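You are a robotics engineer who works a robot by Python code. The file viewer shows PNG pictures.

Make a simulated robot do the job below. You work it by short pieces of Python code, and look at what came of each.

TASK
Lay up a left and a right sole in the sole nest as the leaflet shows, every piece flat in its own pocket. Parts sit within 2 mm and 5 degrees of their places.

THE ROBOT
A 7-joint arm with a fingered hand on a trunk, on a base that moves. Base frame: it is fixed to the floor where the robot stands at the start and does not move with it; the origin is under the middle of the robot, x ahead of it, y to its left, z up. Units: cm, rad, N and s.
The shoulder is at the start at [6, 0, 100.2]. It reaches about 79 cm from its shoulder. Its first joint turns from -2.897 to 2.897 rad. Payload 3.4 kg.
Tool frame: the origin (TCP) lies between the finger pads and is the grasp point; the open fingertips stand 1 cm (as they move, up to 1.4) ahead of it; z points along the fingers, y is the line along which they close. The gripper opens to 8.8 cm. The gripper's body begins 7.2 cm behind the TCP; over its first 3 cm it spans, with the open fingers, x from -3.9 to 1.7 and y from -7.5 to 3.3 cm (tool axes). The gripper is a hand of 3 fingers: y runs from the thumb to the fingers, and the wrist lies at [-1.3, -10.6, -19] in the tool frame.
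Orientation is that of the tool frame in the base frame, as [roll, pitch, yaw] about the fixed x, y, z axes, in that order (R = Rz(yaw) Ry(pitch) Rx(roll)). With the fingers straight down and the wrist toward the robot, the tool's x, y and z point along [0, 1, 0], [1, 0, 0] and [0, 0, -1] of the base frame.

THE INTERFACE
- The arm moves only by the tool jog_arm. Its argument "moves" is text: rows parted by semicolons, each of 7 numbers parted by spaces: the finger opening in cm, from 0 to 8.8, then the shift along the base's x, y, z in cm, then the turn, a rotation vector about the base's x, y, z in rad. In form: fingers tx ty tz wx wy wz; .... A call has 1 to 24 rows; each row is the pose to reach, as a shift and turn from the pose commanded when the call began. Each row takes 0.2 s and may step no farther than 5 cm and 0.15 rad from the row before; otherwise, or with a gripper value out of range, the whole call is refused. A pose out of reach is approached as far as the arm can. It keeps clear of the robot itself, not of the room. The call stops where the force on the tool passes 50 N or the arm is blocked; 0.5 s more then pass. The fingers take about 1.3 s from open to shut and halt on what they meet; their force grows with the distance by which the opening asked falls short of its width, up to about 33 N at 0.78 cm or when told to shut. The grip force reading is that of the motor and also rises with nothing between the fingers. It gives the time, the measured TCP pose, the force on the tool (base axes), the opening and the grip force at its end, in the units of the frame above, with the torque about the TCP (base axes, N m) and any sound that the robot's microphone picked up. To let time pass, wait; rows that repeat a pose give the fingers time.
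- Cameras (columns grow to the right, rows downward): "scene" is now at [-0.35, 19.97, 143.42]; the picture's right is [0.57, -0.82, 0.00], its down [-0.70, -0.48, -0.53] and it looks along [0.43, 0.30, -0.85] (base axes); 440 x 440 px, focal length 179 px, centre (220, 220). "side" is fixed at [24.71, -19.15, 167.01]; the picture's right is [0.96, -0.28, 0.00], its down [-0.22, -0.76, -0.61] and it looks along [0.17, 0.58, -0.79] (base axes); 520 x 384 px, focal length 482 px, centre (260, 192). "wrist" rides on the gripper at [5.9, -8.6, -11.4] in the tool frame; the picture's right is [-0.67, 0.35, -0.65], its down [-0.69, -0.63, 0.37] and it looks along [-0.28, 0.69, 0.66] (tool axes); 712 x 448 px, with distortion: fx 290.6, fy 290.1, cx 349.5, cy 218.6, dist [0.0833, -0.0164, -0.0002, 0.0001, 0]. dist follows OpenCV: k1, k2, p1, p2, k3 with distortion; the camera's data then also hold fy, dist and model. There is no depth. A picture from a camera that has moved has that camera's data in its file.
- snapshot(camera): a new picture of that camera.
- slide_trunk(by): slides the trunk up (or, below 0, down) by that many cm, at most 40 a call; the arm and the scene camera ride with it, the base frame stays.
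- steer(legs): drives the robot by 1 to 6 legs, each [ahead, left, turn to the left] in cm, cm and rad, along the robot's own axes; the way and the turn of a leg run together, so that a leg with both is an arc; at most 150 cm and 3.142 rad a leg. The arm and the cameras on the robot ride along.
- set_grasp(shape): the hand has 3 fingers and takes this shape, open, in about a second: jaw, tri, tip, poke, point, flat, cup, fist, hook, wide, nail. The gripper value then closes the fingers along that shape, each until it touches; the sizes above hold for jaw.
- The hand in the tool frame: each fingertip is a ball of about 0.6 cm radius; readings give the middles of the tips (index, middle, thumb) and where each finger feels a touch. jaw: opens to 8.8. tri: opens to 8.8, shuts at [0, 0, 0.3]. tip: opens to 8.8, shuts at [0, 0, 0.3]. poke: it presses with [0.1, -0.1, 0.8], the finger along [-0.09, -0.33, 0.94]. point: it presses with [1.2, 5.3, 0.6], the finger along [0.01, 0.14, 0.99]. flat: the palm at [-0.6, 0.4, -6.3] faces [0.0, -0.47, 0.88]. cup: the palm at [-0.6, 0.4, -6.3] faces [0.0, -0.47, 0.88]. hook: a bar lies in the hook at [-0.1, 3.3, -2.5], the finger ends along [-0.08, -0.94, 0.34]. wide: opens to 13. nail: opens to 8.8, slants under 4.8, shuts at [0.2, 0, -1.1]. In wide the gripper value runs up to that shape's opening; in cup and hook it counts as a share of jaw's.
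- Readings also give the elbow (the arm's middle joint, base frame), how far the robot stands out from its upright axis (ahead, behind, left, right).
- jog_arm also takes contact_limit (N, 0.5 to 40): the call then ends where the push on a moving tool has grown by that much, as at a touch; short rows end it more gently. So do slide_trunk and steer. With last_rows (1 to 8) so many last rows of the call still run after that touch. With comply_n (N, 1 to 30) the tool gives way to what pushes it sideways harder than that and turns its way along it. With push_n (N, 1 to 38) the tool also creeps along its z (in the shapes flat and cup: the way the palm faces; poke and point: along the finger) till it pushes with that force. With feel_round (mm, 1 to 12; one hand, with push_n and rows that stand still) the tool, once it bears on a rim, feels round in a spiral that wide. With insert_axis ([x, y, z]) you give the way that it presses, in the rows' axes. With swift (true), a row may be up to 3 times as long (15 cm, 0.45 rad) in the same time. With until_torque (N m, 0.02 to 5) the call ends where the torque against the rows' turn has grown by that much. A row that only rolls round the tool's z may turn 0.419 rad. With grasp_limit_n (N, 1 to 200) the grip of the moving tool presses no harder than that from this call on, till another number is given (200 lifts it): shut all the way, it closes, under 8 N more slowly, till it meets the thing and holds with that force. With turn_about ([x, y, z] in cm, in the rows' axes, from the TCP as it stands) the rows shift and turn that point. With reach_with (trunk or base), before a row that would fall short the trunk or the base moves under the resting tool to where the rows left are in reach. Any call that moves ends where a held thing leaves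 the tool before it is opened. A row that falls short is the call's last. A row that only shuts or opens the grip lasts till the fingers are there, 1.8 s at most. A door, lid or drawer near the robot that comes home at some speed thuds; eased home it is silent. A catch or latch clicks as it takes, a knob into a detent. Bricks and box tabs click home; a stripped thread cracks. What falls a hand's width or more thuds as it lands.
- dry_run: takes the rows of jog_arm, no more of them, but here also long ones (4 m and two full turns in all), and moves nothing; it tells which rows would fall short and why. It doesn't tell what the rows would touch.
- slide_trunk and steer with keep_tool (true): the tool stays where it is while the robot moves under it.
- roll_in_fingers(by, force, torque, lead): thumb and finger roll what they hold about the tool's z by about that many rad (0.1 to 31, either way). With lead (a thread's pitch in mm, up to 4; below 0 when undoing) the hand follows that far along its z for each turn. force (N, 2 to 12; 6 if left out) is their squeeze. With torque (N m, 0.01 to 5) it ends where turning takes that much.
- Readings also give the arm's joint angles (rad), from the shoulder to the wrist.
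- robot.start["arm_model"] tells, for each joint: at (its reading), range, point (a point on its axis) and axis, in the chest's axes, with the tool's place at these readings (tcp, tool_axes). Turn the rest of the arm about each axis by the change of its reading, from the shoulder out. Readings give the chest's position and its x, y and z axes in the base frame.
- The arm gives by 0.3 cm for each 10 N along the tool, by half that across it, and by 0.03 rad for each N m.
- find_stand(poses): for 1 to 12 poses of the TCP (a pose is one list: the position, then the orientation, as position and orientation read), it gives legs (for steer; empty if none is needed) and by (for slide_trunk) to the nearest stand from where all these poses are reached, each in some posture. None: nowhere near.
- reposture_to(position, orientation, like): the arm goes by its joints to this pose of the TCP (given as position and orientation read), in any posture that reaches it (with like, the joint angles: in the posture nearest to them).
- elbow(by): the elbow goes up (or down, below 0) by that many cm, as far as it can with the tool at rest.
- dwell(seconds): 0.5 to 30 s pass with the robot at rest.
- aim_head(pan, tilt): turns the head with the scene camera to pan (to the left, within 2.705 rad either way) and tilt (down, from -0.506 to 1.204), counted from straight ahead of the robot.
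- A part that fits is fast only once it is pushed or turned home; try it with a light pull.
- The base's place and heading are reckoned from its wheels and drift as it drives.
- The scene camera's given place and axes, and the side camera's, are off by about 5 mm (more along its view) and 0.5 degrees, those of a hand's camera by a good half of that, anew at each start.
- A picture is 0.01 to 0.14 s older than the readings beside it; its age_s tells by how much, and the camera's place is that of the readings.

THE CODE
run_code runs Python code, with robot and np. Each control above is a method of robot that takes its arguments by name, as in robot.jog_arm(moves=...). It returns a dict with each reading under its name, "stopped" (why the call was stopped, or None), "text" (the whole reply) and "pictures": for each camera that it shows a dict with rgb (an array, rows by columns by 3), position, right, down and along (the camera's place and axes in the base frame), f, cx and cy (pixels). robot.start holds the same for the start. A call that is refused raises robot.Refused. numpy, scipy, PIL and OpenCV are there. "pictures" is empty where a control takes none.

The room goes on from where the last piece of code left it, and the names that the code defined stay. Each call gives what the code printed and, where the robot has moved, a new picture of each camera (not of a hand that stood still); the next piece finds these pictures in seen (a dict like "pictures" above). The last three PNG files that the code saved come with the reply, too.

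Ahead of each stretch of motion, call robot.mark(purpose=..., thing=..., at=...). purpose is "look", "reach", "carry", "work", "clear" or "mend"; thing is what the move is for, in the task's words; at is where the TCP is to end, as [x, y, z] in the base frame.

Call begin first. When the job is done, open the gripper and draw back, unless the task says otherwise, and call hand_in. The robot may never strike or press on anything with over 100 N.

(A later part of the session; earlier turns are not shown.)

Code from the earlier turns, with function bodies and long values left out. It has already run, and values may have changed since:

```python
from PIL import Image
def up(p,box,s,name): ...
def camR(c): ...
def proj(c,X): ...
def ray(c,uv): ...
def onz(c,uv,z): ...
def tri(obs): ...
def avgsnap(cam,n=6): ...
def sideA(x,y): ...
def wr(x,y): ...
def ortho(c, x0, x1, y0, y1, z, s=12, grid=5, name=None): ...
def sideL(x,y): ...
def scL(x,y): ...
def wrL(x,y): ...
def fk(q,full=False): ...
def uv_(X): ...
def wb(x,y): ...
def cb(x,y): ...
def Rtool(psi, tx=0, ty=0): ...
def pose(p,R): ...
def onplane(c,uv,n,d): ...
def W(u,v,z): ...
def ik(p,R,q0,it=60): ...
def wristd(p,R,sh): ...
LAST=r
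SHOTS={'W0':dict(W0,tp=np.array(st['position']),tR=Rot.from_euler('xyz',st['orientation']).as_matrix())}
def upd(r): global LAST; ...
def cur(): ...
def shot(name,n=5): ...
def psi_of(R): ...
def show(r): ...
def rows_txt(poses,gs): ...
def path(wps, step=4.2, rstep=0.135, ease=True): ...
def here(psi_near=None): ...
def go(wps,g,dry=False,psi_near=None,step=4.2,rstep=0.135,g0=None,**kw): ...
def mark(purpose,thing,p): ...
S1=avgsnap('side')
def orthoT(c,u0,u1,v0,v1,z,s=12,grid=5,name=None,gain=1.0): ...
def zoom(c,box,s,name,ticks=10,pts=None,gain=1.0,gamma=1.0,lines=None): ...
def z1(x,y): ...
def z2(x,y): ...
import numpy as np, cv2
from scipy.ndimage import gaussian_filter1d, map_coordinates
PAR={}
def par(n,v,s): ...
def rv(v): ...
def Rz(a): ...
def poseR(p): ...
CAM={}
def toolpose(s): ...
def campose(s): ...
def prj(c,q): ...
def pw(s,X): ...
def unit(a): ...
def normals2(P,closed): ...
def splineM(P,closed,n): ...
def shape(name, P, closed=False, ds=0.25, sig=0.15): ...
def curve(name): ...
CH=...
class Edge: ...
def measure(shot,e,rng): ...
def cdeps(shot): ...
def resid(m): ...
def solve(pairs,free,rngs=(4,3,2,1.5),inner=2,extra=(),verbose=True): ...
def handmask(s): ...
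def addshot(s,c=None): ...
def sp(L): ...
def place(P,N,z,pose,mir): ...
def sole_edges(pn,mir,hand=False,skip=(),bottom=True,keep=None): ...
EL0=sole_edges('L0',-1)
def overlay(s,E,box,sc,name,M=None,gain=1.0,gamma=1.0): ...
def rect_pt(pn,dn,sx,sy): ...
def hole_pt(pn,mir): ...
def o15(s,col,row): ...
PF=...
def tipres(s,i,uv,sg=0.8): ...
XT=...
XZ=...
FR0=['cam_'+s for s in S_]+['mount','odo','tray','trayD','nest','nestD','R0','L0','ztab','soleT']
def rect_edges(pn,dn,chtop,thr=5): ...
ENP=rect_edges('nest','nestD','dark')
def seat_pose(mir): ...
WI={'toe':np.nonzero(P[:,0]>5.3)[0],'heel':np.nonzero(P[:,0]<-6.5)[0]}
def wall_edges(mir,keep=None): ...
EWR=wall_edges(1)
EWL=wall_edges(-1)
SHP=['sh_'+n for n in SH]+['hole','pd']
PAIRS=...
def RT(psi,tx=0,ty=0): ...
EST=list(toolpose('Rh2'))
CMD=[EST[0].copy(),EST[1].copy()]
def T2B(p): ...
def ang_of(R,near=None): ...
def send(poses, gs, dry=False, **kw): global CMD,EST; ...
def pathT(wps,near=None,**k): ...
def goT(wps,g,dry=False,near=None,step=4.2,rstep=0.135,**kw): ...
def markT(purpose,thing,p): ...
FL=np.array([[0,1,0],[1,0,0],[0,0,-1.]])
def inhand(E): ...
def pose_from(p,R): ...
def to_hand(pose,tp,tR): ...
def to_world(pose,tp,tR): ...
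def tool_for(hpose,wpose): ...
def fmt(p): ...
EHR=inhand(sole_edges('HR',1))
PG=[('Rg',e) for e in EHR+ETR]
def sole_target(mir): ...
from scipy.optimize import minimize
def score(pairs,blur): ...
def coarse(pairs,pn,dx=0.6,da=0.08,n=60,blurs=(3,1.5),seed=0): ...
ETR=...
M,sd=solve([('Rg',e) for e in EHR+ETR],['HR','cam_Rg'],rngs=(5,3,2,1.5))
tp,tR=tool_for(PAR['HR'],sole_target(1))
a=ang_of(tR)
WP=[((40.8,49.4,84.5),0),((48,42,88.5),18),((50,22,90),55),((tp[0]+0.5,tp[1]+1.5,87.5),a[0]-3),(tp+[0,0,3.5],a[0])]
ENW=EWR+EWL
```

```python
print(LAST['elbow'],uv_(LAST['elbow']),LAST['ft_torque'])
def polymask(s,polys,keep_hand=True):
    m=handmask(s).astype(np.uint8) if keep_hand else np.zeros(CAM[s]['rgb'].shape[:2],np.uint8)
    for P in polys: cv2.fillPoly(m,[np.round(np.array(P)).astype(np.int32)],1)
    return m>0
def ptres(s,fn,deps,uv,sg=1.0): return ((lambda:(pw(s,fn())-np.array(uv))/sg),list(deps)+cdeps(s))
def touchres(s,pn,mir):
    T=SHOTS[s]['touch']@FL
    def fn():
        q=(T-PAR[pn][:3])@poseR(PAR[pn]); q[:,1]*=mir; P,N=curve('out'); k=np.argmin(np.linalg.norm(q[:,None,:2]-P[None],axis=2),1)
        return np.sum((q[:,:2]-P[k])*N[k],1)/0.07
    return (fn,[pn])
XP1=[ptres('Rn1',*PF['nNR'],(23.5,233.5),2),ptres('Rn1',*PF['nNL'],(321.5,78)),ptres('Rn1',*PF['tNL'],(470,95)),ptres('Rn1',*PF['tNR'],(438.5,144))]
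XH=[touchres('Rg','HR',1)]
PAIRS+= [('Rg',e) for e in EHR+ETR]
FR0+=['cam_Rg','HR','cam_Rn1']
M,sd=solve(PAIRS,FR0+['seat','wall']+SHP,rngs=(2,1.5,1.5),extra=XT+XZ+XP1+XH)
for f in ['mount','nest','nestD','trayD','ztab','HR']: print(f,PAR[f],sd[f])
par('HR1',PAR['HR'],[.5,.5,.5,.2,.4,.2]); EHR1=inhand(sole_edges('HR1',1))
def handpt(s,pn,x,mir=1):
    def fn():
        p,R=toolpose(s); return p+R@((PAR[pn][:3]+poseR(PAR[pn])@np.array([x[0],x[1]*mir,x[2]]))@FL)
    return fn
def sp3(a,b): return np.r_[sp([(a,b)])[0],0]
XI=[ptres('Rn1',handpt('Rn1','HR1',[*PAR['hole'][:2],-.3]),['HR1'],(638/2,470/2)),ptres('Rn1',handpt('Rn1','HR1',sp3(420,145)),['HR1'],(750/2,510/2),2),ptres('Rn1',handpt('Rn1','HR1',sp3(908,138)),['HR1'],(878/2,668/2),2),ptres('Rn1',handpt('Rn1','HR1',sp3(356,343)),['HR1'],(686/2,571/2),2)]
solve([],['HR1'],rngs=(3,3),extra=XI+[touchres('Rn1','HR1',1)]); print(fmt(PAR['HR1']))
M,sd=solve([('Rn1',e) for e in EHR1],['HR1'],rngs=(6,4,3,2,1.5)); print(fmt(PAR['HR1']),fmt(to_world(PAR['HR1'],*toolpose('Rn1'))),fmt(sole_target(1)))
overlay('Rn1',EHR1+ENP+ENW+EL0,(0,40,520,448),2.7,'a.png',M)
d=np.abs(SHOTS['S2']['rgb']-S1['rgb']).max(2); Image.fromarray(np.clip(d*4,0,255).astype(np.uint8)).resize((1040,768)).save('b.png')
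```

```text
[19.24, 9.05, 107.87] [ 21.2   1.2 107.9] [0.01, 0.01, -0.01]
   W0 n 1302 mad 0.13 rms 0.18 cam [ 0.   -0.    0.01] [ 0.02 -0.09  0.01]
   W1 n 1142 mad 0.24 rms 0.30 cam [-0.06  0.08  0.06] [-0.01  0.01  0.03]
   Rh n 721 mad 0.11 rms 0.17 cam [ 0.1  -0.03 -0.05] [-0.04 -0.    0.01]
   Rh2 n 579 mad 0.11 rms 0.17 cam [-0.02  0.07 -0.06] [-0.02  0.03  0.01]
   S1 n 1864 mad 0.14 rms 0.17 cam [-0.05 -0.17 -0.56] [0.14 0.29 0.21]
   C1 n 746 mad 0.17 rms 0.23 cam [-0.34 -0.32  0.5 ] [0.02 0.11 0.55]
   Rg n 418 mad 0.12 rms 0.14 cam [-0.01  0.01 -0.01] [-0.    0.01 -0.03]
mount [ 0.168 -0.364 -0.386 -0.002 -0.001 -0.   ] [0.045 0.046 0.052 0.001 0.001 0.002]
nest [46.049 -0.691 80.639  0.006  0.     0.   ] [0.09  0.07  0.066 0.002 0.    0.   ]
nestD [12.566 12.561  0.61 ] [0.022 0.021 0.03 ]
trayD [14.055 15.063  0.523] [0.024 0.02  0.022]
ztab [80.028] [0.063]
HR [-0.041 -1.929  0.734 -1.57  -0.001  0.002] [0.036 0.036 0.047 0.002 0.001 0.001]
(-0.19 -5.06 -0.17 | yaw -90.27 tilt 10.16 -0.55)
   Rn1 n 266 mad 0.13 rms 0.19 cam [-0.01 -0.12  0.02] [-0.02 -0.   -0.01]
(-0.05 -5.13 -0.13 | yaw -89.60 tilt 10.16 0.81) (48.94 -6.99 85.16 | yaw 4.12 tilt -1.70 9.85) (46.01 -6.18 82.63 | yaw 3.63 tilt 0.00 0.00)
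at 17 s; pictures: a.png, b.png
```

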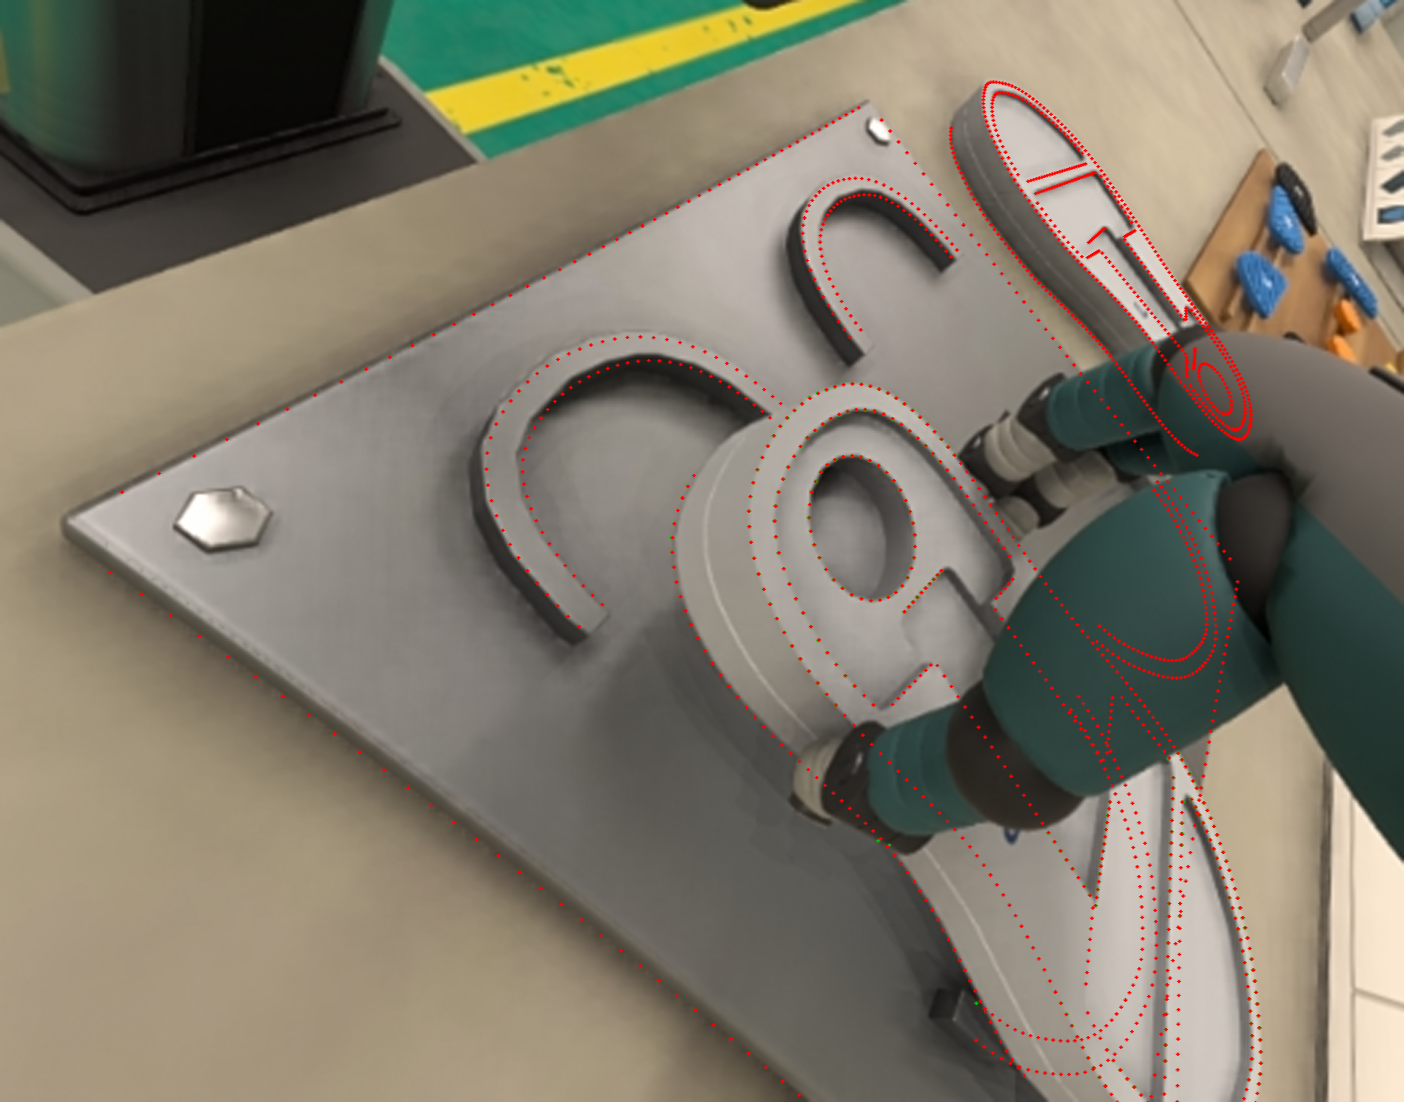

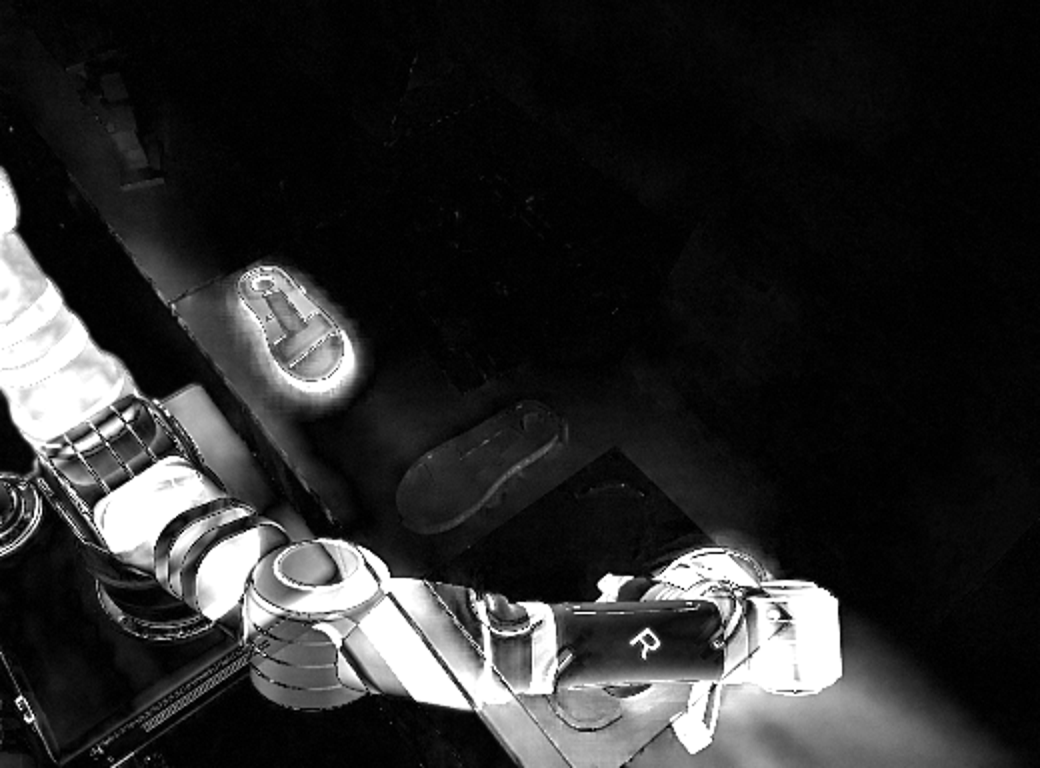

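```python
def hullmask(s,Es,dil=5):
    m=np.zeros(CAM[s]['rgb'].shape[:2],np.uint8)
    P=np.vstack([pw(s,e.world(s)[0]) for e in Es]); P=P[np.abs(P).max(1)<3000]
    if len(P)>2: cv2.fillPoly(m,[cv2.convexHull(np.round(P).astype(np.int32))],1)
    return cv2.dilate(m,np.ones((2*dil+1,2*dil+1)))>0
def keepmask(m):
    def k(s,X,uv):
        ii=np.clip(uv.astype(int),0,[m.shape[1]-1,m.shape[0]-1]); return ~m[ii[:,1],ii[:,0]]
    return k
def masked(E,m):
    km=keepmask(m)
    return [Edge(e.name,e.fn,e.deps,e.ch,e.vis,e.thr,e.hand,e.sig,(km if e.keep is None else (lambda s,X,uv,e=e:km(s,X,uv)&e.keep(s,X,uv)))) for e in E]
def wallfoot(mir):
    E=[]
    for w,ix in WI.items():
        def fn(k,ix=ix):
            P,N=curve('out'); cl,wd,h=PAR['wall']; return place((P+N*(cl+k*wd))[ix],N[ix]*(1 if k else -1),0,seat_pose(mir),mir)
        for k in(0,1): E.append(Edge('wall%d%s_foot%d'%(mir,w,k),lambda fn=fn,k=k:fn(k),['nest','seat','wall'],'dark','front2',4,sig=0.5))
    return E
EWF=wallfoot(1)+wallfoot(-1)
m1=hullmask('Rn1',[EHR1[0],EHR1[-1]])
PN1=[('Rn1',e) for e in EHR1+masked(ENP+ENW+EWF+EL0+ETR,m1)]
XH.append(touchres('Rn1','HR1',1)); FR0+=['HR1']
M,sd=solve(PAIRS+PN1,FR0+['seat','wall']+SHP,rngs=(4,3,2,1.5,1.5),extra=XT+XZ+XH)
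for f in ['mount','nest','nestD','trayD','ztab','seat','wall','soleT','pd','hole']: print(f,PAR[f],sd[f])
print(fmt(PAR['HR1']),fmt(to_world(PAR['HR1'],*toolpose('Rn1'))),fmt(sole_target(1)))
print('tool',toolpose('Rn1')[0],ang_of(toolpose('Rn1')[1]),'cmd',CMD[0],'est',EST[0],ang_of(EST[1]))
overlay('Rn1',EHR1+ENP+ENW+EWF+EL0,(0,40,520,448),2.7,'a.png',M)
for m in M:
    if m['shot']=='Rn1' and len(m['r'])>8: print(m['e'].name,len(m['r']),'%.2f %.2f'%(m['r'].mean(),m['r'].std()),end=' | ')
X,_=EHR1[-1].world('Rn1'); print('lowest',X[X[:,2].argmin()]); k=np.abs(X[:,0]-56.5)<0.5; print(X[k])
```

```text
W0 n 1303 mad 0.13 rms 0.18 cam [ 0.   -0.    0.07] [ 0.05 -0.08  0.01]
   W1 n 1142 mad 0.25 rms 0.31 cam [-0.06  0.14  0.04] [-0.04  0.02  0.  ]
   Rh n 720 mad 0.11 rms 0.17 cam [ 0.09 -0.04 -0.03] [-0.01  0.01  0.05]
   Rh2 n 578 mad 0.11 rms 0.17 cam [-0.03  0.05 -0.05] [0.02 0.04 0.04]
   S1 n 1864 mad 0.15 rms 0.18 cam [-0.16 -0.32 -0.47] [0.18 0.27 0.2 ]
   C1 n 746 mad 0.18 rms 0.23 cam [-0.41 -0.3   0.69] [-0.    0.15  0.53]
   Rg n 418 mad 0.11 rms 0.14 cam [-0.01  0.   -0.01] [0. 0. 0.]
   Rn1 n 1000 mad 0.17 rms 0.27 cam [ 0.02 -0.14 -0.04] [ 0.03 -0.05 -0.09]
mount [ 0.221 -0.411 -0.426 -0.002 -0.002  0.   ] [0.043 0.036 0.046 0.001 0.001 0.002]
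nest [45.97  -0.766 80.771  0.006  0.     0.   ] [0.079 0.061 0.059 0.002 0.    0.   ]
nestD [12.539 12.546  0.713] [0.015 0.016 0.019]
trayD [14.074 15.089  0.528] [0.02  0.017 0.02 ]
ztab [80.058] [0.058]
seat [-0.069 -5.492  0.056] [0.009 0.009 0.001]
wall [0.083 0.558 0.911] [0.008 0.005 0.011]
soleT [ 1.993 -0.037] [0.011 0.013]
pd [0.303] [0.007]
hole [-7.468  0.278  1.374] [0.016 0.012 0.002]
(-0.09 -5.10 -0.09 | yaw -89.72 tilt 10.14 0.80) (48.95 -7.06 85.14 | yaw 3.92 tilt -1.63 9.78) (45.93 -6.26 82.76 | yaw 3.57 tilt 0.00 0.00)
tool [43.848 -7.297 85.197] [93.663  0.201 -0.279] cmd [44.19  -7.034 85.358] est [44.19  -7.034 85.358] [93.571  0.     0.   ]
HR1:out 88 0.01 0.12 | HR1:hp 36 0.01 0.14 | HR1:f4 24 0.04 0.06 | HR1:t2 29 -0.01 0.09 | HR1:s3 10 -0.08 0.11 | HR1:s4 15 -0.00 0.09 | HR1:hole 36 0.01 0.11 | nest:top2 47 -0.08 0.14 | nest:bot3 12 -0.04 0.19 | wall1heel_in 41 0.12 0.33 | wall1heel_out 42 -0.05 0.41 | wall-1heel_in 43 -0.05 0.23 | wall-1heel_out 42 0.28 0.39 | wall1heel_foot1 10 0.25 0.34 | wall-1heel_foot0 16 0.30 0.29 | wall-1heel_foot1 14 0.50 0.16 | L0:out 127 -0.06 0.15 | L0:s1 18 0.16 0.05 | L0:s2 18 0.07 0.08 | L0:f3 11 0.18 0.09 | L0:f4 25 -0.17 0.12 | L0:f5 10 0.23 0.03 | L0:t1 24 0.10 0.18 | L0:t2 40 0.10 0.19 | L0:s4 15 -0.03 0.16 | L0:bot 54 0.01 0.08 | tray:top1 39 0.11 0.66 | tray:bot2 50 -0.06 0.07 | lowest [58.625 -7.246 81.45 ]
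[[ 56.145 -10.744  81.978]
 [ 56.371 -10.643  81.936]
 [ 56.593 -10.538  81.894]
 [ 56.812 -10.426  81.854]
 [ 56.905  -4.641  81.671]
 [ 56.705  -4.501  81.701]
 [ 56.5    -4.37   81.733]
 [ 56.291  -4.245  81.766]
 [ 56.077  -4.125  81.799]]
at 17 s; pictures: a.png
```

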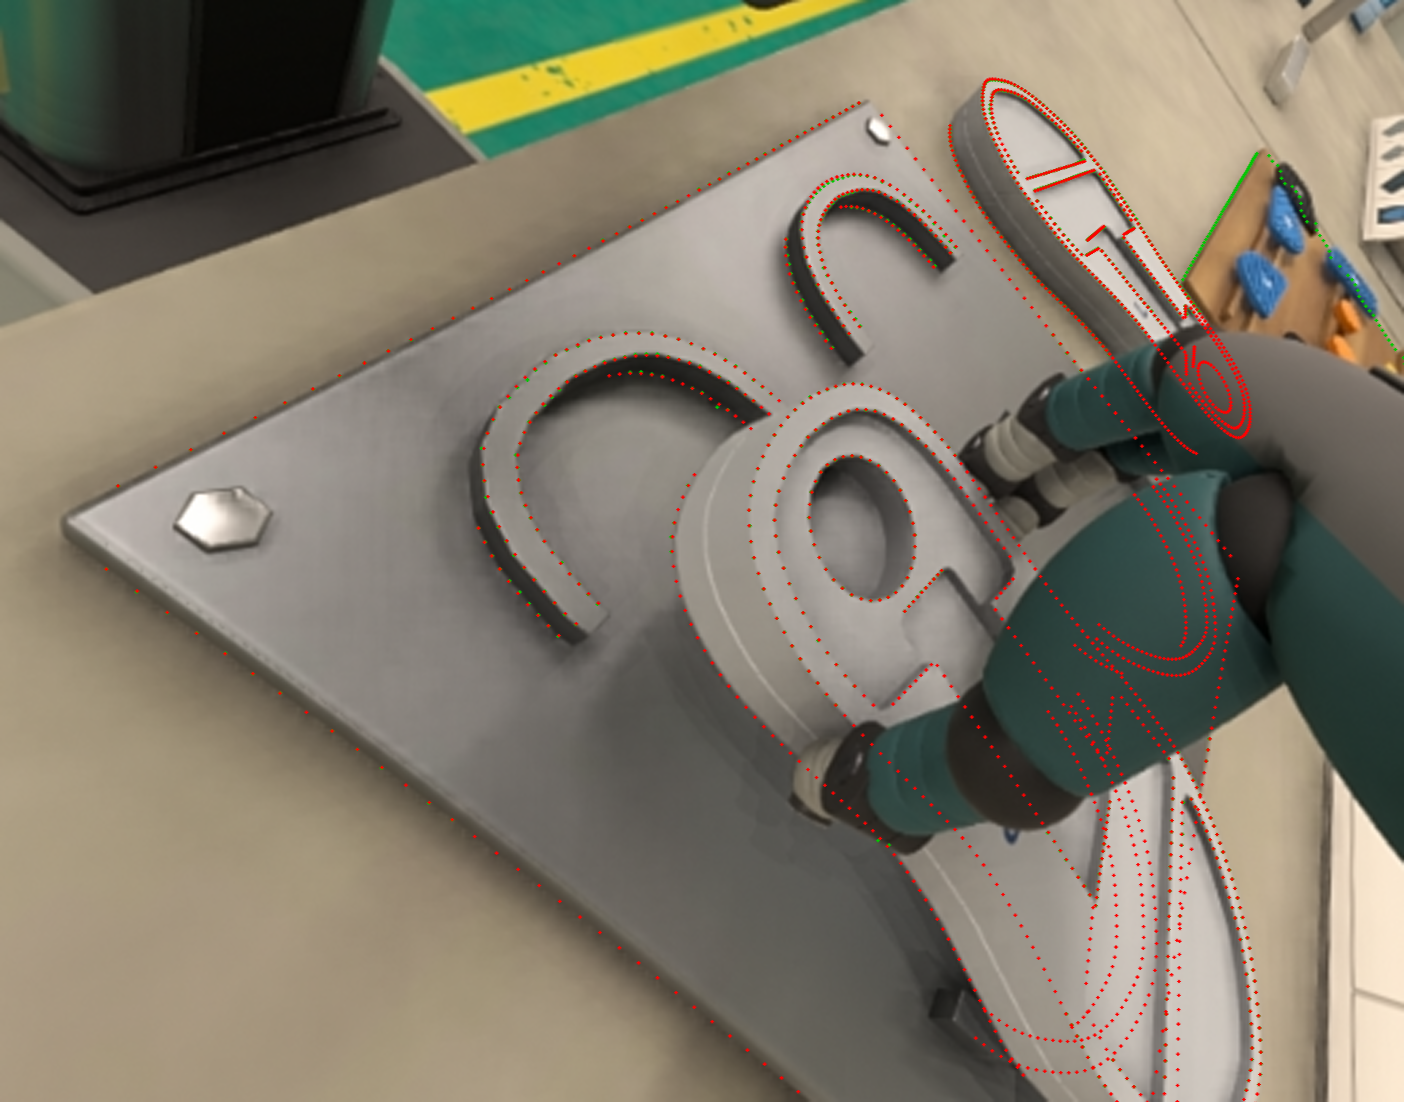

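```python
def unproj(s,uv,z):
    p,R=campose(s); c=dict(CAM[s]); c['position']=p; c['right'],c['down'],c['along']=R.T; return onz(c,np.array(uv,float),z)
zt=PAR['nest'][2]+PAR['wall'][2]
for px in [(590,630),(608,612),(865,347),(957,256)]:
    X=unproj('Rn1',(px[0]/2.7,40+px[1]/2.7),zt); print('wall end (nest frame)',(X-PAR['nest'][:3])@poseR(PAR['nest']))
def pinch_plan(s,pn,mir):
    T=SHOTS[s]['touch']; ph=(T[-1]+T[:-1].mean(0))/2; q=(ph@FL-PAR[pn][:3])@poseR(PAR[pn]); t=sole_target(mir)
    tp,tR=toolpose(s); w=to_world(PAR[pn],tp,tR); dyaw=(t[3]-w[3]+np.pi)%(2*np.pi)-np.pi
    R=RT(ang_of(tR)[0]+np.degrees(dyaw)); print('pinch in sole',q,'touches',(T@FL-PAR[pn][:3])@poseR(PAR[pn]))
    return t[:3]+poseR(t)@q-R@ph,R
gp,gR=pinch_plan('Rn1','HR1',1); print(gp,ang_of(gR))
EST=list(toolpose('Rn1')); p0=EST[0]
e=gp+[-0.1,0,2.5]
markT('carry','right midsole',gp)
r=send([(p0+(e-p0)*k+[0,0,dz],gR) for k,dz in[(0.15,0.15),(0.4,0.25),(0.65,0.25),(0.88,0.12),(1,0)]],0); show(r)
c=shot('Rn2'); addshot('Rn2'); SHOTS['Rn2']['touch']=np.array(LAST['touch'])
par('HR2',PAR['HR1'],[.5,.5,.5,.2,.4,.2]); EHR2=inhand(sole_edges('HR2',1))
M,sd=solve([('Rn2',e) for e in EHR2],['HR2'],rngs=(8,6,4,3,2,1.5))
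m2=hullmask('Rn2',[EHR2[0],EHR2[-1]]); ETRn=[e for e in ETR if 'top1' not in e.name]
PN2=[('Rn2',e) for e in EHR2+masked(ENP+ENW+EWF+EL0+ETRn,m2)]
M,sd=solve(PN2,['HR2','cam_Rn2'],rngs=(4,3,2,1.5))
print(fmt(PAR['HR2']),fmt(to_world(PAR['HR2'],*toolpose('Rn2'))),fmt(sole_target(1)))
print('tool',toolpose('Rn2')[0],ang_of(toolpose('Rn2')[1]),'est',EST[0],ang_of(EST[1]))
overlay('Rn2',EHR2+ENP+ENW+EWF+EL0,(0,40,520,448),2.7,'a.png',M);
```

```text
wall end (nest frame) [-6.316 -9.352  0.911]
wall end (nest frame) [-6.316 -8.877  0.911]
wall end (nest frame) [-6.401  2.032  0.91 ]
wall end (nest frame) [-6.32   9.083  0.91 ]
pinch in sole [-4.938  0.187 -1.057] touches [[-5.502  3.266 -1.117]
 [-4.124  3.357 -0.869]
 [-5.062 -2.937 -1.121]]
[40.944 -6.446 81.967] [93.314  0.     0.   ]
t 18.3 uvz [40.88 -6.24 84.72] psi 93.2 zax [-0.006 -0.002] F [1.4, 0.2, 0.3] gap 5.54 gf 14.2 stop None
   q [-1.51, -1.171, -1.976, 1.244, -0.518, 1.719, -2.164] chest [-0.55, 27.49, 99.92] tips [[0.46, 3.55, 0.3], [-0.84, 3.61, 0.32], [0.07, -3.38, 0.29]]
    touch: [[0.46, 3.28, 0.3], [-0.91, 3.19, 0.23], [-0.01, -3.02, 0.32]]
    joints allow a turn about the tool's z of: [2.269, -1.047]
   Rn2 n 273 mad 0.14 rms 0.17 cam [0. 0. 0.] [0. 0. 0.]
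   Rn2 n 874 mad 0.17 rms 0.25 cam [ 0.02 -0.08 -0.13] [ 0.   -0.13 -0.06]
(-0.10 -4.71 -0.01 | yaw -90.14 tilt 9.98 0.67) (45.65 -6.18 84.55 | yaw 3.01 tilt -1.26 10.06) (45.93 -6.26 82.76 | yaw 3.57 tilt 0.00 0.00)
tool [40.936 -6.336 84.575] [93.148  0.04   0.129] est [40.844 -6.446 84.467] [93.314  0.     0.   ]
at 18 s; pictures: scene, wrist, side, a.png
```

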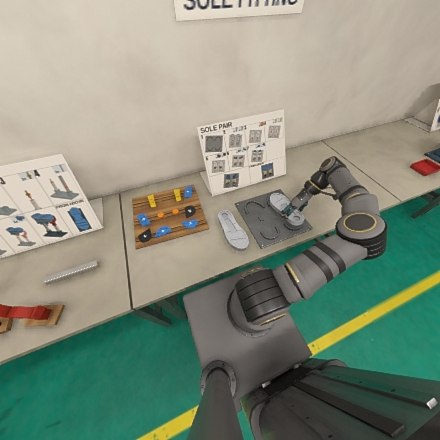

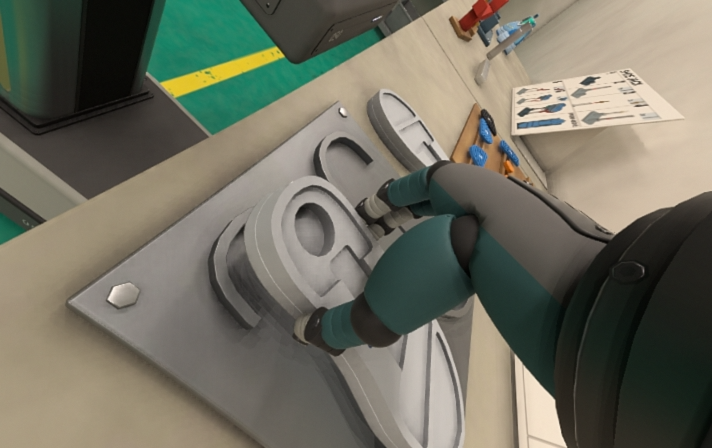

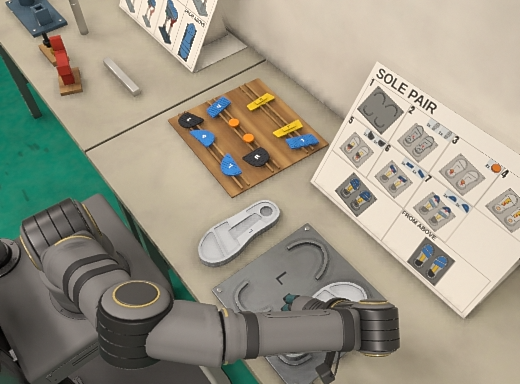

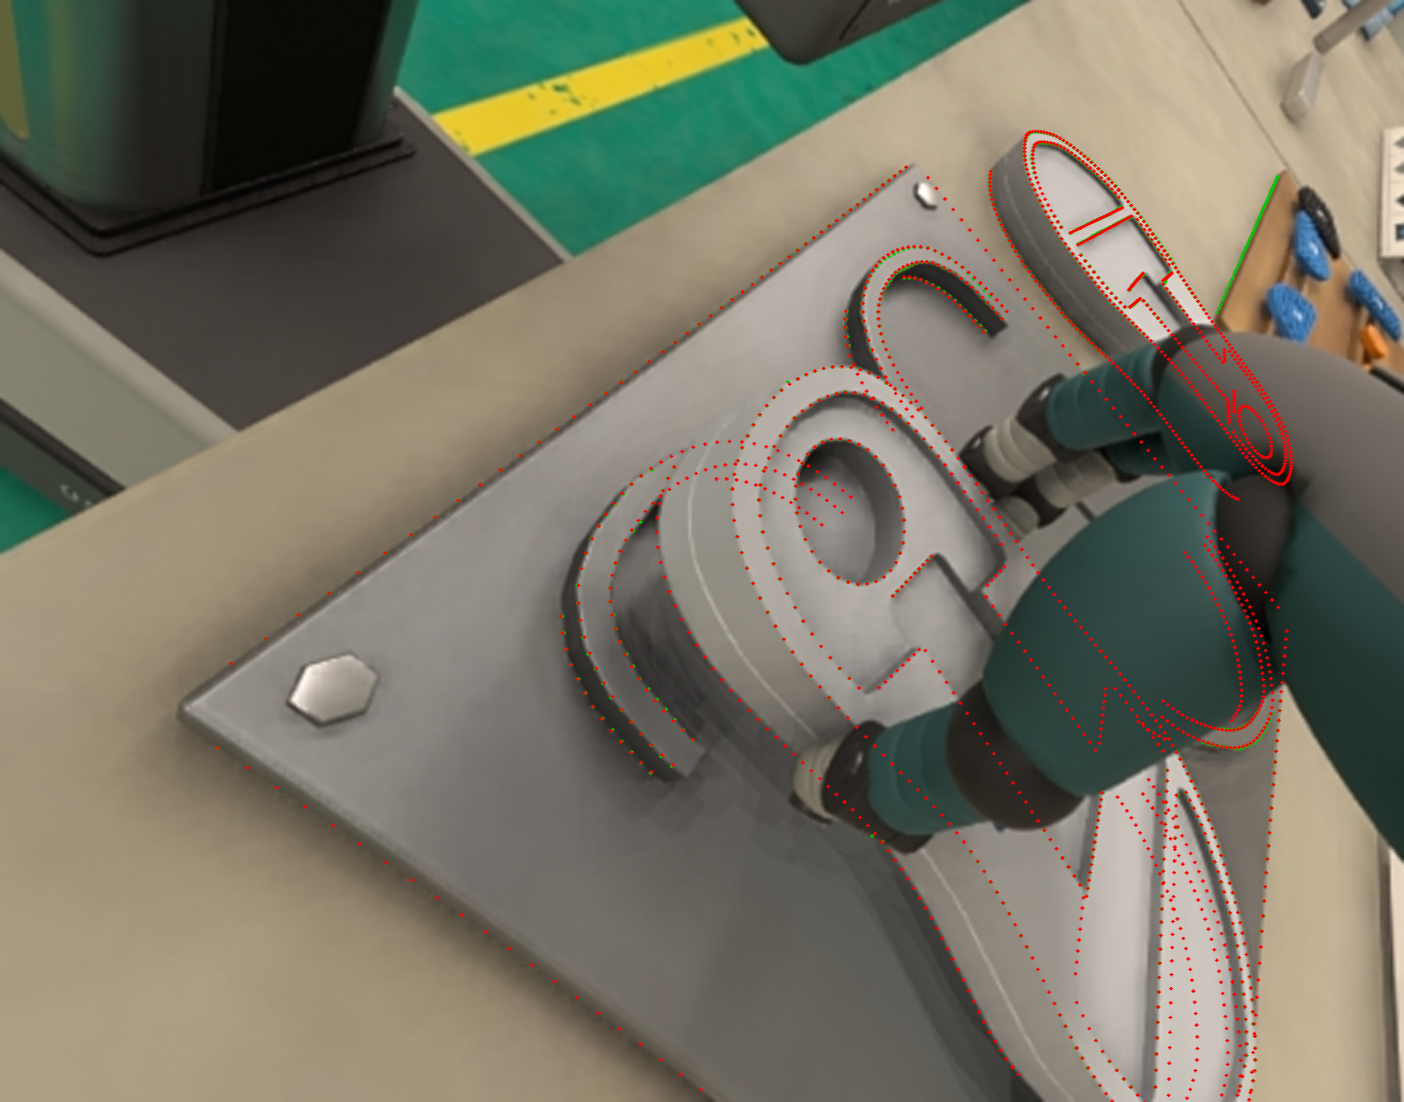

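```python
P,N=curve('out')
for x in (-7,-6,-5,-4,-3,-2,-1,0,1,2,3,4,5,6):
    a=np.nonzero(P[:,1]<0)[0]; b=np.nonzero(P[:,1]>0)[0]; i=a[np.argmin(abs(P[a,0]-x))]; j=b[np.argmin(abs(P[b,0]-x))]
    print(x,'med %.2f (%.0f)'%(P[i,1],np.degrees(np.arcsin(N[i,0]))),'lat %.2f (%.0f)'%(P[j,1],np.degrees(np.arcsin(N[j,0]))),'w %.2f'%(P[j,1]-P[i,1]))
x,y=P.T; cr=x*np.roll(y,-1)-np.roll(x,-1)*y; print('area',cr.sum()/2,'centroid',((x+np.roll(x,-1))*cr).sum()/3/cr.sum(),((y+np.roll(y,-1))*cr).sum()/3/cr.sum())
gp,gR=pinch_plan('Rn2','HR2',1); print(gp,ang_of(gR))
EST=list(toolpose('Rn2')); p0=EST[0]
e=gp+[0.1,0,0.9]
r=send([(p0+(e-p0)*k,gR) for k in(0.35,0.75,1)],0); show(r)
def sole_look(name,pn,prev,mir,others,rngs=(8,6,4,3,2,1.5)):
    shot(name); addshot(name); SHOTS[name]['touch']=np.array(LAST.get('touch',[]))
    par(pn,prev,[.5,.5,.5,.2,.4,.2]); E=inhand(sole_edges(pn,mir))
    M,sd=solve([(name,e) for e in E],[pn],rngs=rngs,verbose=False)
    m=hullmask(name,[E[0],E[-1]]); PN=[(name,e) for e in E+masked(others,m)]
    M,sd=solve(PN,[pn,'cam_'+name],rngs=(4,3,2,1.5))
    print('hand',fmt(PAR[pn]),'world',fmt(to_world(PAR[pn],*toolpose(name))),'target',fmt(sole_target(mir)))
    print('tool',toolpose(name)[0],ang_of(toolpose(name)[1]),'est',EST[0],ang_of(EST[1]))
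    overlay(name,E+others,(0,40,520,448),2.7,'a.png',M); return PN
pv=PAR['HR2'].copy(); th=np.radians(-6.6); piv=np.array([0,0,-0.3]); Rr=rv([th,0,0]); pv=pose_from(piv+Rr@(pv[:3]-piv),Rr@poseR(pv))
PN3=sole_look('Rn3','HR3',pv,1,ENP+ENW+EWF+EL0+ETRn)
```

```text
-7 med -2.90 (-6) lat 3.32 (-6) w 6.22
-6 med -2.96 (-1) lat 3.35 (0) w 6.31
-5 med -2.95 (1) lat 3.34 (1) w 6.29
-4 med -2.93 (1) lat 3.32 (1) w 6.25
-3 med -2.91 (-1) lat 3.30 (1) w 6.21
-2 med -2.98 (-7) lat 3.31 (-3) w 6.29
-1 med -3.15 (-12) lat 3.38 (-5) w 6.53
0 med -3.39 (-15) lat 3.48 (-6) w 6.86
1 med -3.67 (-17) lat 3.58 (-5) w 7.25
2 med -3.98 (-17) lat 3.65 (-3) w 7.63
3 med -4.22 (-10) lat 3.69 (-2) w 7.91
4 med -4.34 (-4) lat 3.68 (4) w 8.02
5 med -4.39 (-2) lat 3.54 (12) w 7.93
6 med -4.39 (3) lat 3.30 (17) w 7.69
area 128.43296813102222 centroid 0.29680256747322104 -0.14082031873107748
pinch in sole [-4.48   0.207 -1.069] touches [[-5.058  3.378 -1.139]
 [-3.721  3.289 -0.834]
 [-4.57  -2.92  -1.151]]
[41.34  -6.445 81.987] [93.712  0.     0.   ]
t 19.2 uvz [41.36 -6.18 83.08] psi 93.9 zax [-0.006 -0.001] F [-0.5, -0.4, 0.0] gap 5.54 gf 14.3 stop None
   q [-1.538, -1.208, -1.993, 1.218, -0.541, 1.705, -2.176] chest [-0.56, 27.49, 99.92] tips [[0.46, 3.55, 0.3], [-0.84, 3.61, 0.32], [0.07, -3.38, 0.29]]
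    touch: [[0.53, 3.23, 0.25], [-0.93, 3.25, 0.37], [-0.04, -3.03, 0.24]]
    joints allow a turn about the tool's z of: [2.269, -1.047]
   Rn3 n 926 mad 0.18 rms 0.27 cam [ 0.15 -0.12 -0.12] [ 0.06 -0.18 -0.14]
hand (-0.10 -4.64 0.51 | yaw -90.10 tilt 3.64 0.70) world (46.13 -6.21 83.47 | yaw 3.55 tilt -0.91 3.71) target (45.93 -6.26 82.76 | yaw 3.57 tilt 0.00 0.00)
tool [41.494 -6.409 82.964] [93.655 -0.033  0.118] est [41.44  -6.445 82.887] [93.712  0.     0.   ]
at 19 s; pictures: scene, wrist, side, a.png
```

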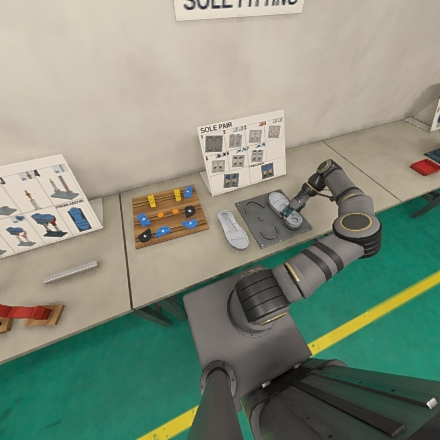

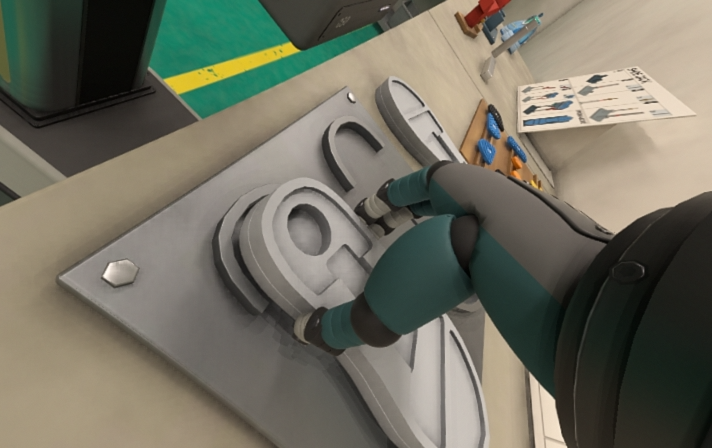

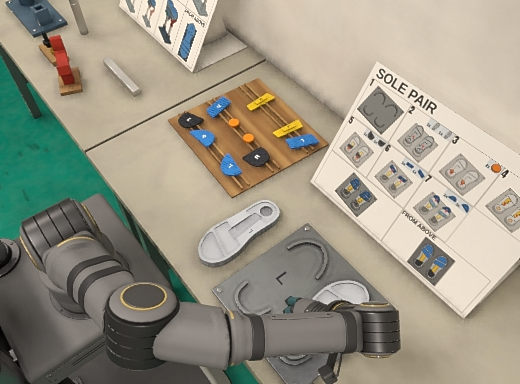

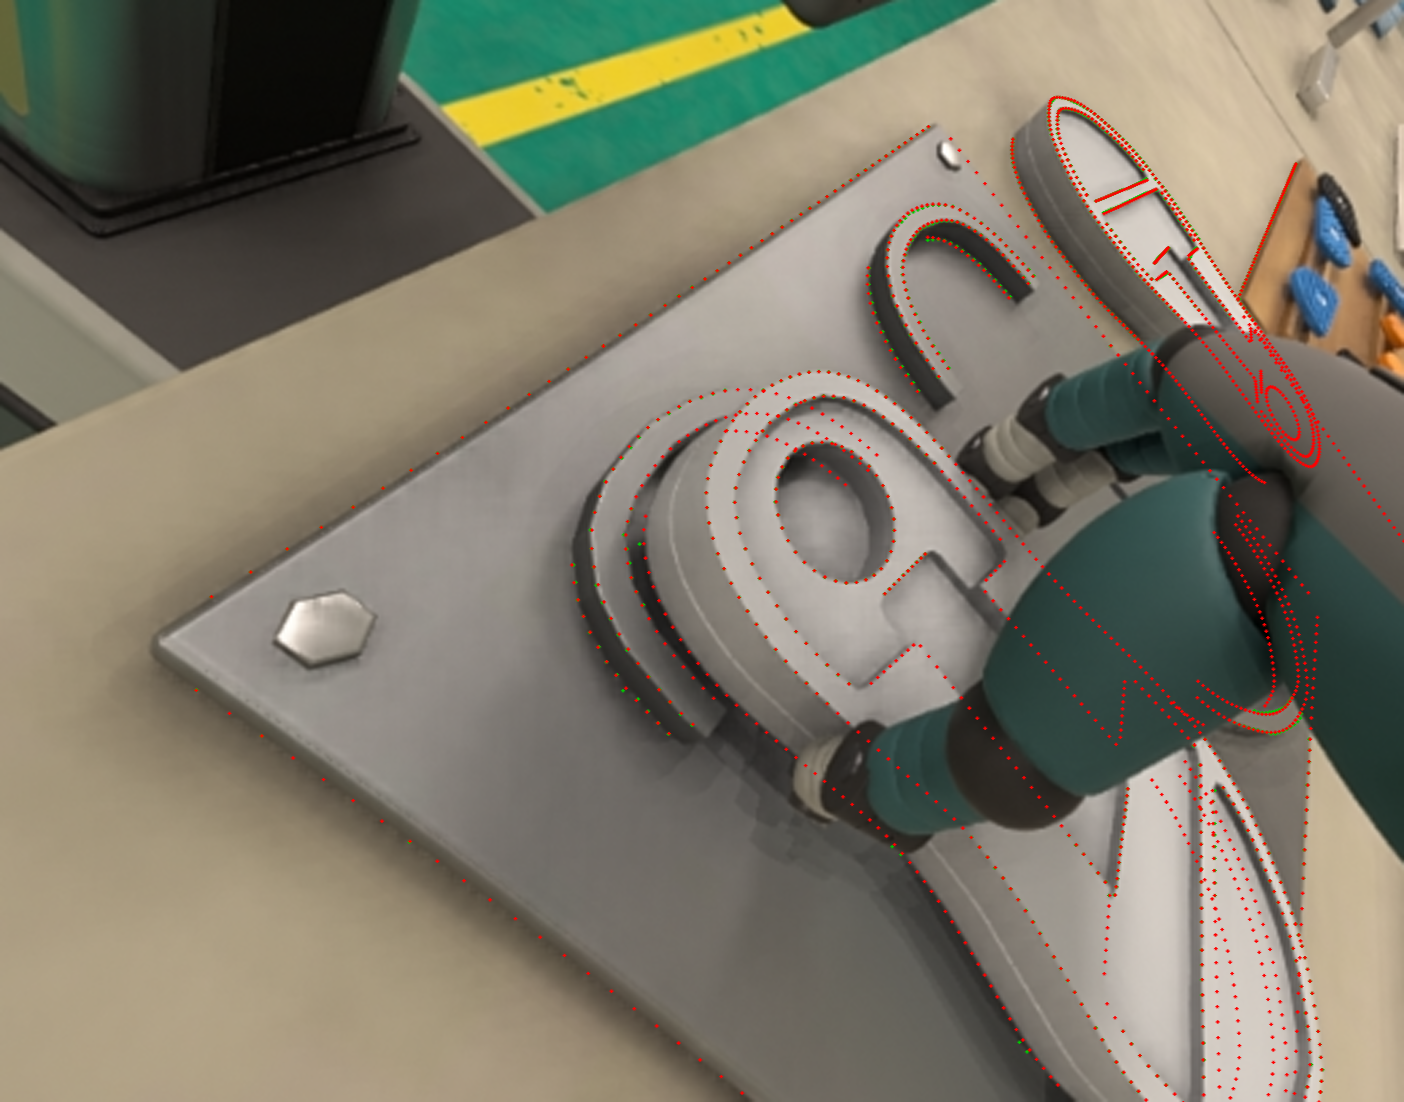

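```python
gp,gR=pinch_plan('Rn3','HR3',1); print(gp,ang_of(gR))
EST=list(toolpose('Rn3')); p0=EST[0]
e=gp+[0.04,0,-0.03]
r=send([(p0+(e-p0)*k,gR) for k in(0.3,0.6,0.85,1)],0,contact_limit=6); show(r)
pv=to_hand(sole_target(1),*EST)
PN4=sole_look('Rn4','HR4',pv,1,ENP+ENW+EWF+EL0+ETRn,rngs=(5,4,3,2,1.5))
```

```text
pinch in sole [-4.461  0.207 -1.071] touches [[-5.118  3.331 -1.05 ]
 [-3.653  3.354 -1.076]
 [-4.536 -2.928 -1.08 ]]
[41.357 -6.441 81.967] [93.673  0.     0.   ]
t 20.3 uvz [41.4  -6.37 82.02] psi 93.8 zax [-0.005 -0.001] F [0.5, -0.3, 2.5] gap 5.57 gf 13.9 stop None
   q [-1.536, -1.225, -2.002, 1.222, -0.553, 1.688, -2.183] chest [-0.55, 27.5, 99.92] tips [[0.6, 3.52, 0.33], [-1.02, 3.57, 0.29], [0.07, -3.38, 0.29]]
    touch: [[0.6, 3.29, 0.27], [-1.01, 3.19, 0.27], [0.02, -3.01, 0.3]]
    joints allow a turn about the tool's z of: [2.269, -1.047]
   Rn4 n 913 mad 0.19 rms 0.29 cam [ 0.02 -0.09 -0.11] [ 0.06 -0.15 -0.14]
hand (-0.08 -4.58 0.85 | yaw -89.82 tilt -0.13 0.14) world (46.01 -6.26 82.82 | yaw 3.80 tilt -0.11 -0.10) target (45.93 -6.26 82.76 | yaw 3.57 tilt 0.00 0.00)
tool [41.434 -6.469 81.968] [93.617 -0.026  0.039] est [41.397 -6.441 81.937] [93.673  0.     0.   ]
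at 20 s; pictures: scene, wrist, side, a.png
```

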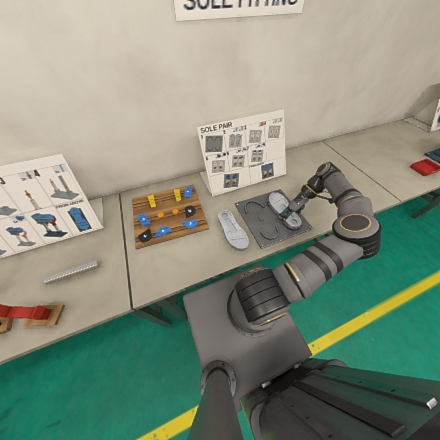

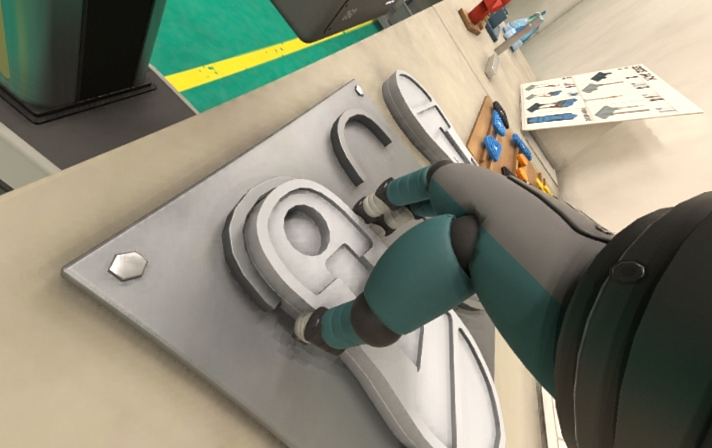

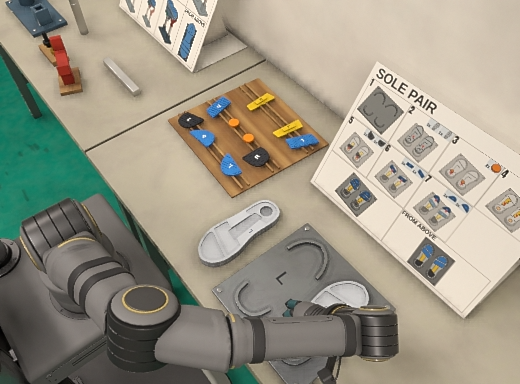

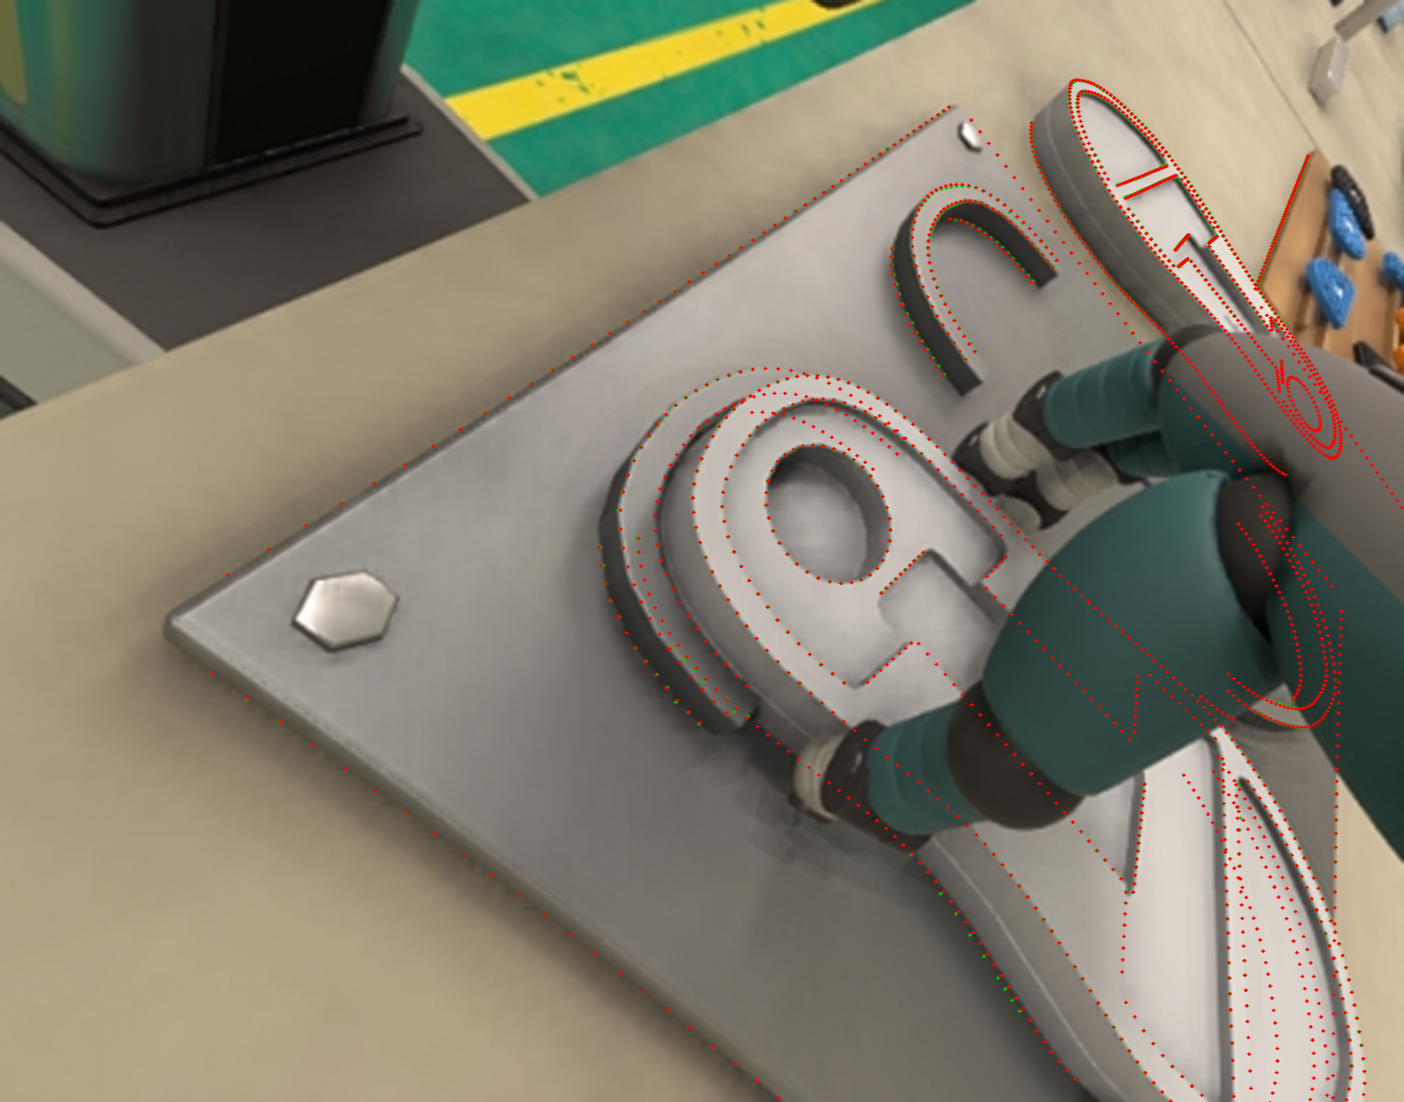

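```python
print(fmt(PAR['L0']))
par('R1',to_world(PAR['HR4'],*toolpose('Rn4')),[.3,.3,.3,.02,.01,.01])
EST=list(toolpose('Rn4')); p0=EST[0].copy(); R=RT(93.6)
gL=PAR['L0'][:3]+poseR(PAR['L0'])@np.array([0.1,-0.03,-1.05])+[0,0,0.28]; psiL=np.degrees(PAR['L0'][3])-90+3; print(gL,psiL)
WP=[(p0+[0,0,3.2],93.6),((43.5,6,88.5),92.5),(gL+[0,0,4.5],psiL)]
goT(WP+[(gL,psiL),(gL+[0,0,5],psiL),((48,14,90),30),((48,9,90),-30),((46,4.7,86),-93)],8.8,dry=True)
markT('clear','right midsole',p0+[0,0,3.2])
r=send([(p0,R)],8.8); show(r)
markT('reach','left midsole',gL)
r=goT(WP,8.8)
shot('Lh'); addshot('Lh'); SHOTS['S3']=avgsnap('side')
ER1=sole_edges('R1',1,bottom=False)
PLh=[('Lh',e) for e in EL0+ETR]
M,sd=solve(PLh,['cam_Lh'],rngs=(5,3,2,1.5))
print('tool',toolpose('Lh')[0],ang_of(toolpose('Lh')[1]),'est',EST[0],ang_of(EST[1]))
overlay('Lh',EL0+ETR+ENP+ENW+ER1,(0,0,712,448),2,'a.png',M);
```

```text
(45.50 18.96 82.05 | yaw 178.79 tilt 0.00 -0.00)
[45.397 18.991 81.279] 91.7946149878878
35 rows
would fall short: row 18, 19 (row 18: joint 6, 7 at its end (1 is at the shoulder); short by 0.3 cm and 1.414 rad; another posture of the arm reaches the last pose; with reach_with the robot looks for a place from which the rows are in reach)
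fingertips at the last pose, as now bent (base frame): [[42.4, 18.7, 85.6], [40.9, 18.1, 85.6], [39.6, 24.9, 85.6]]
t 22.7 uvz [41.28 -6.02 81.92] psi 93.9 zax [-0.006 -0.001] F [1.4, 0.3, -0.7] gap 8.69 gf 0.0 stop None
   q [-1.534, -1.225, -2.002, 1.232, -0.553, 1.682, -2.182] chest [-0.55, 27.49, 99.92] tips [[0.49, 4.74, 0.36], [-0.87, 5.02, 0.3], [-0.02, -4.97, 0.03]]
    joints allow a turn about the tool's z of: [2.269, -1.047]
t 25.1 uvz [45.28 19.06 85.63] psi 92.2 zax [0.001 0.001] F [-0.6, 0.6, -0.3] gap 8.69 gf 0.1 stop None
   q [-1.501, -0.927, -1.742, 2.04, -0.319, 1.131, -1.67] chest [-0.66, 27.55, 100.15] tips [[0.49, 4.74, 0.36], [-0.87, 5.02, 0.3], [-0.02, -4.97, 0.03]]
    joints allow a turn about the tool's z of: [1.222, -2.269]
   Lh n 457 mad 0.13 rms 0.19 cam [0.15 0.02 0.  ] [-0.08 -0.02 -0.01]
tool [45.469 19.092 85.642] [92.244  0.074 -0.146] est [45.397 18.991 85.779] [91.795  0.     0.   ]
at 25 s; pictures: scene, wrist, side, a.png
```

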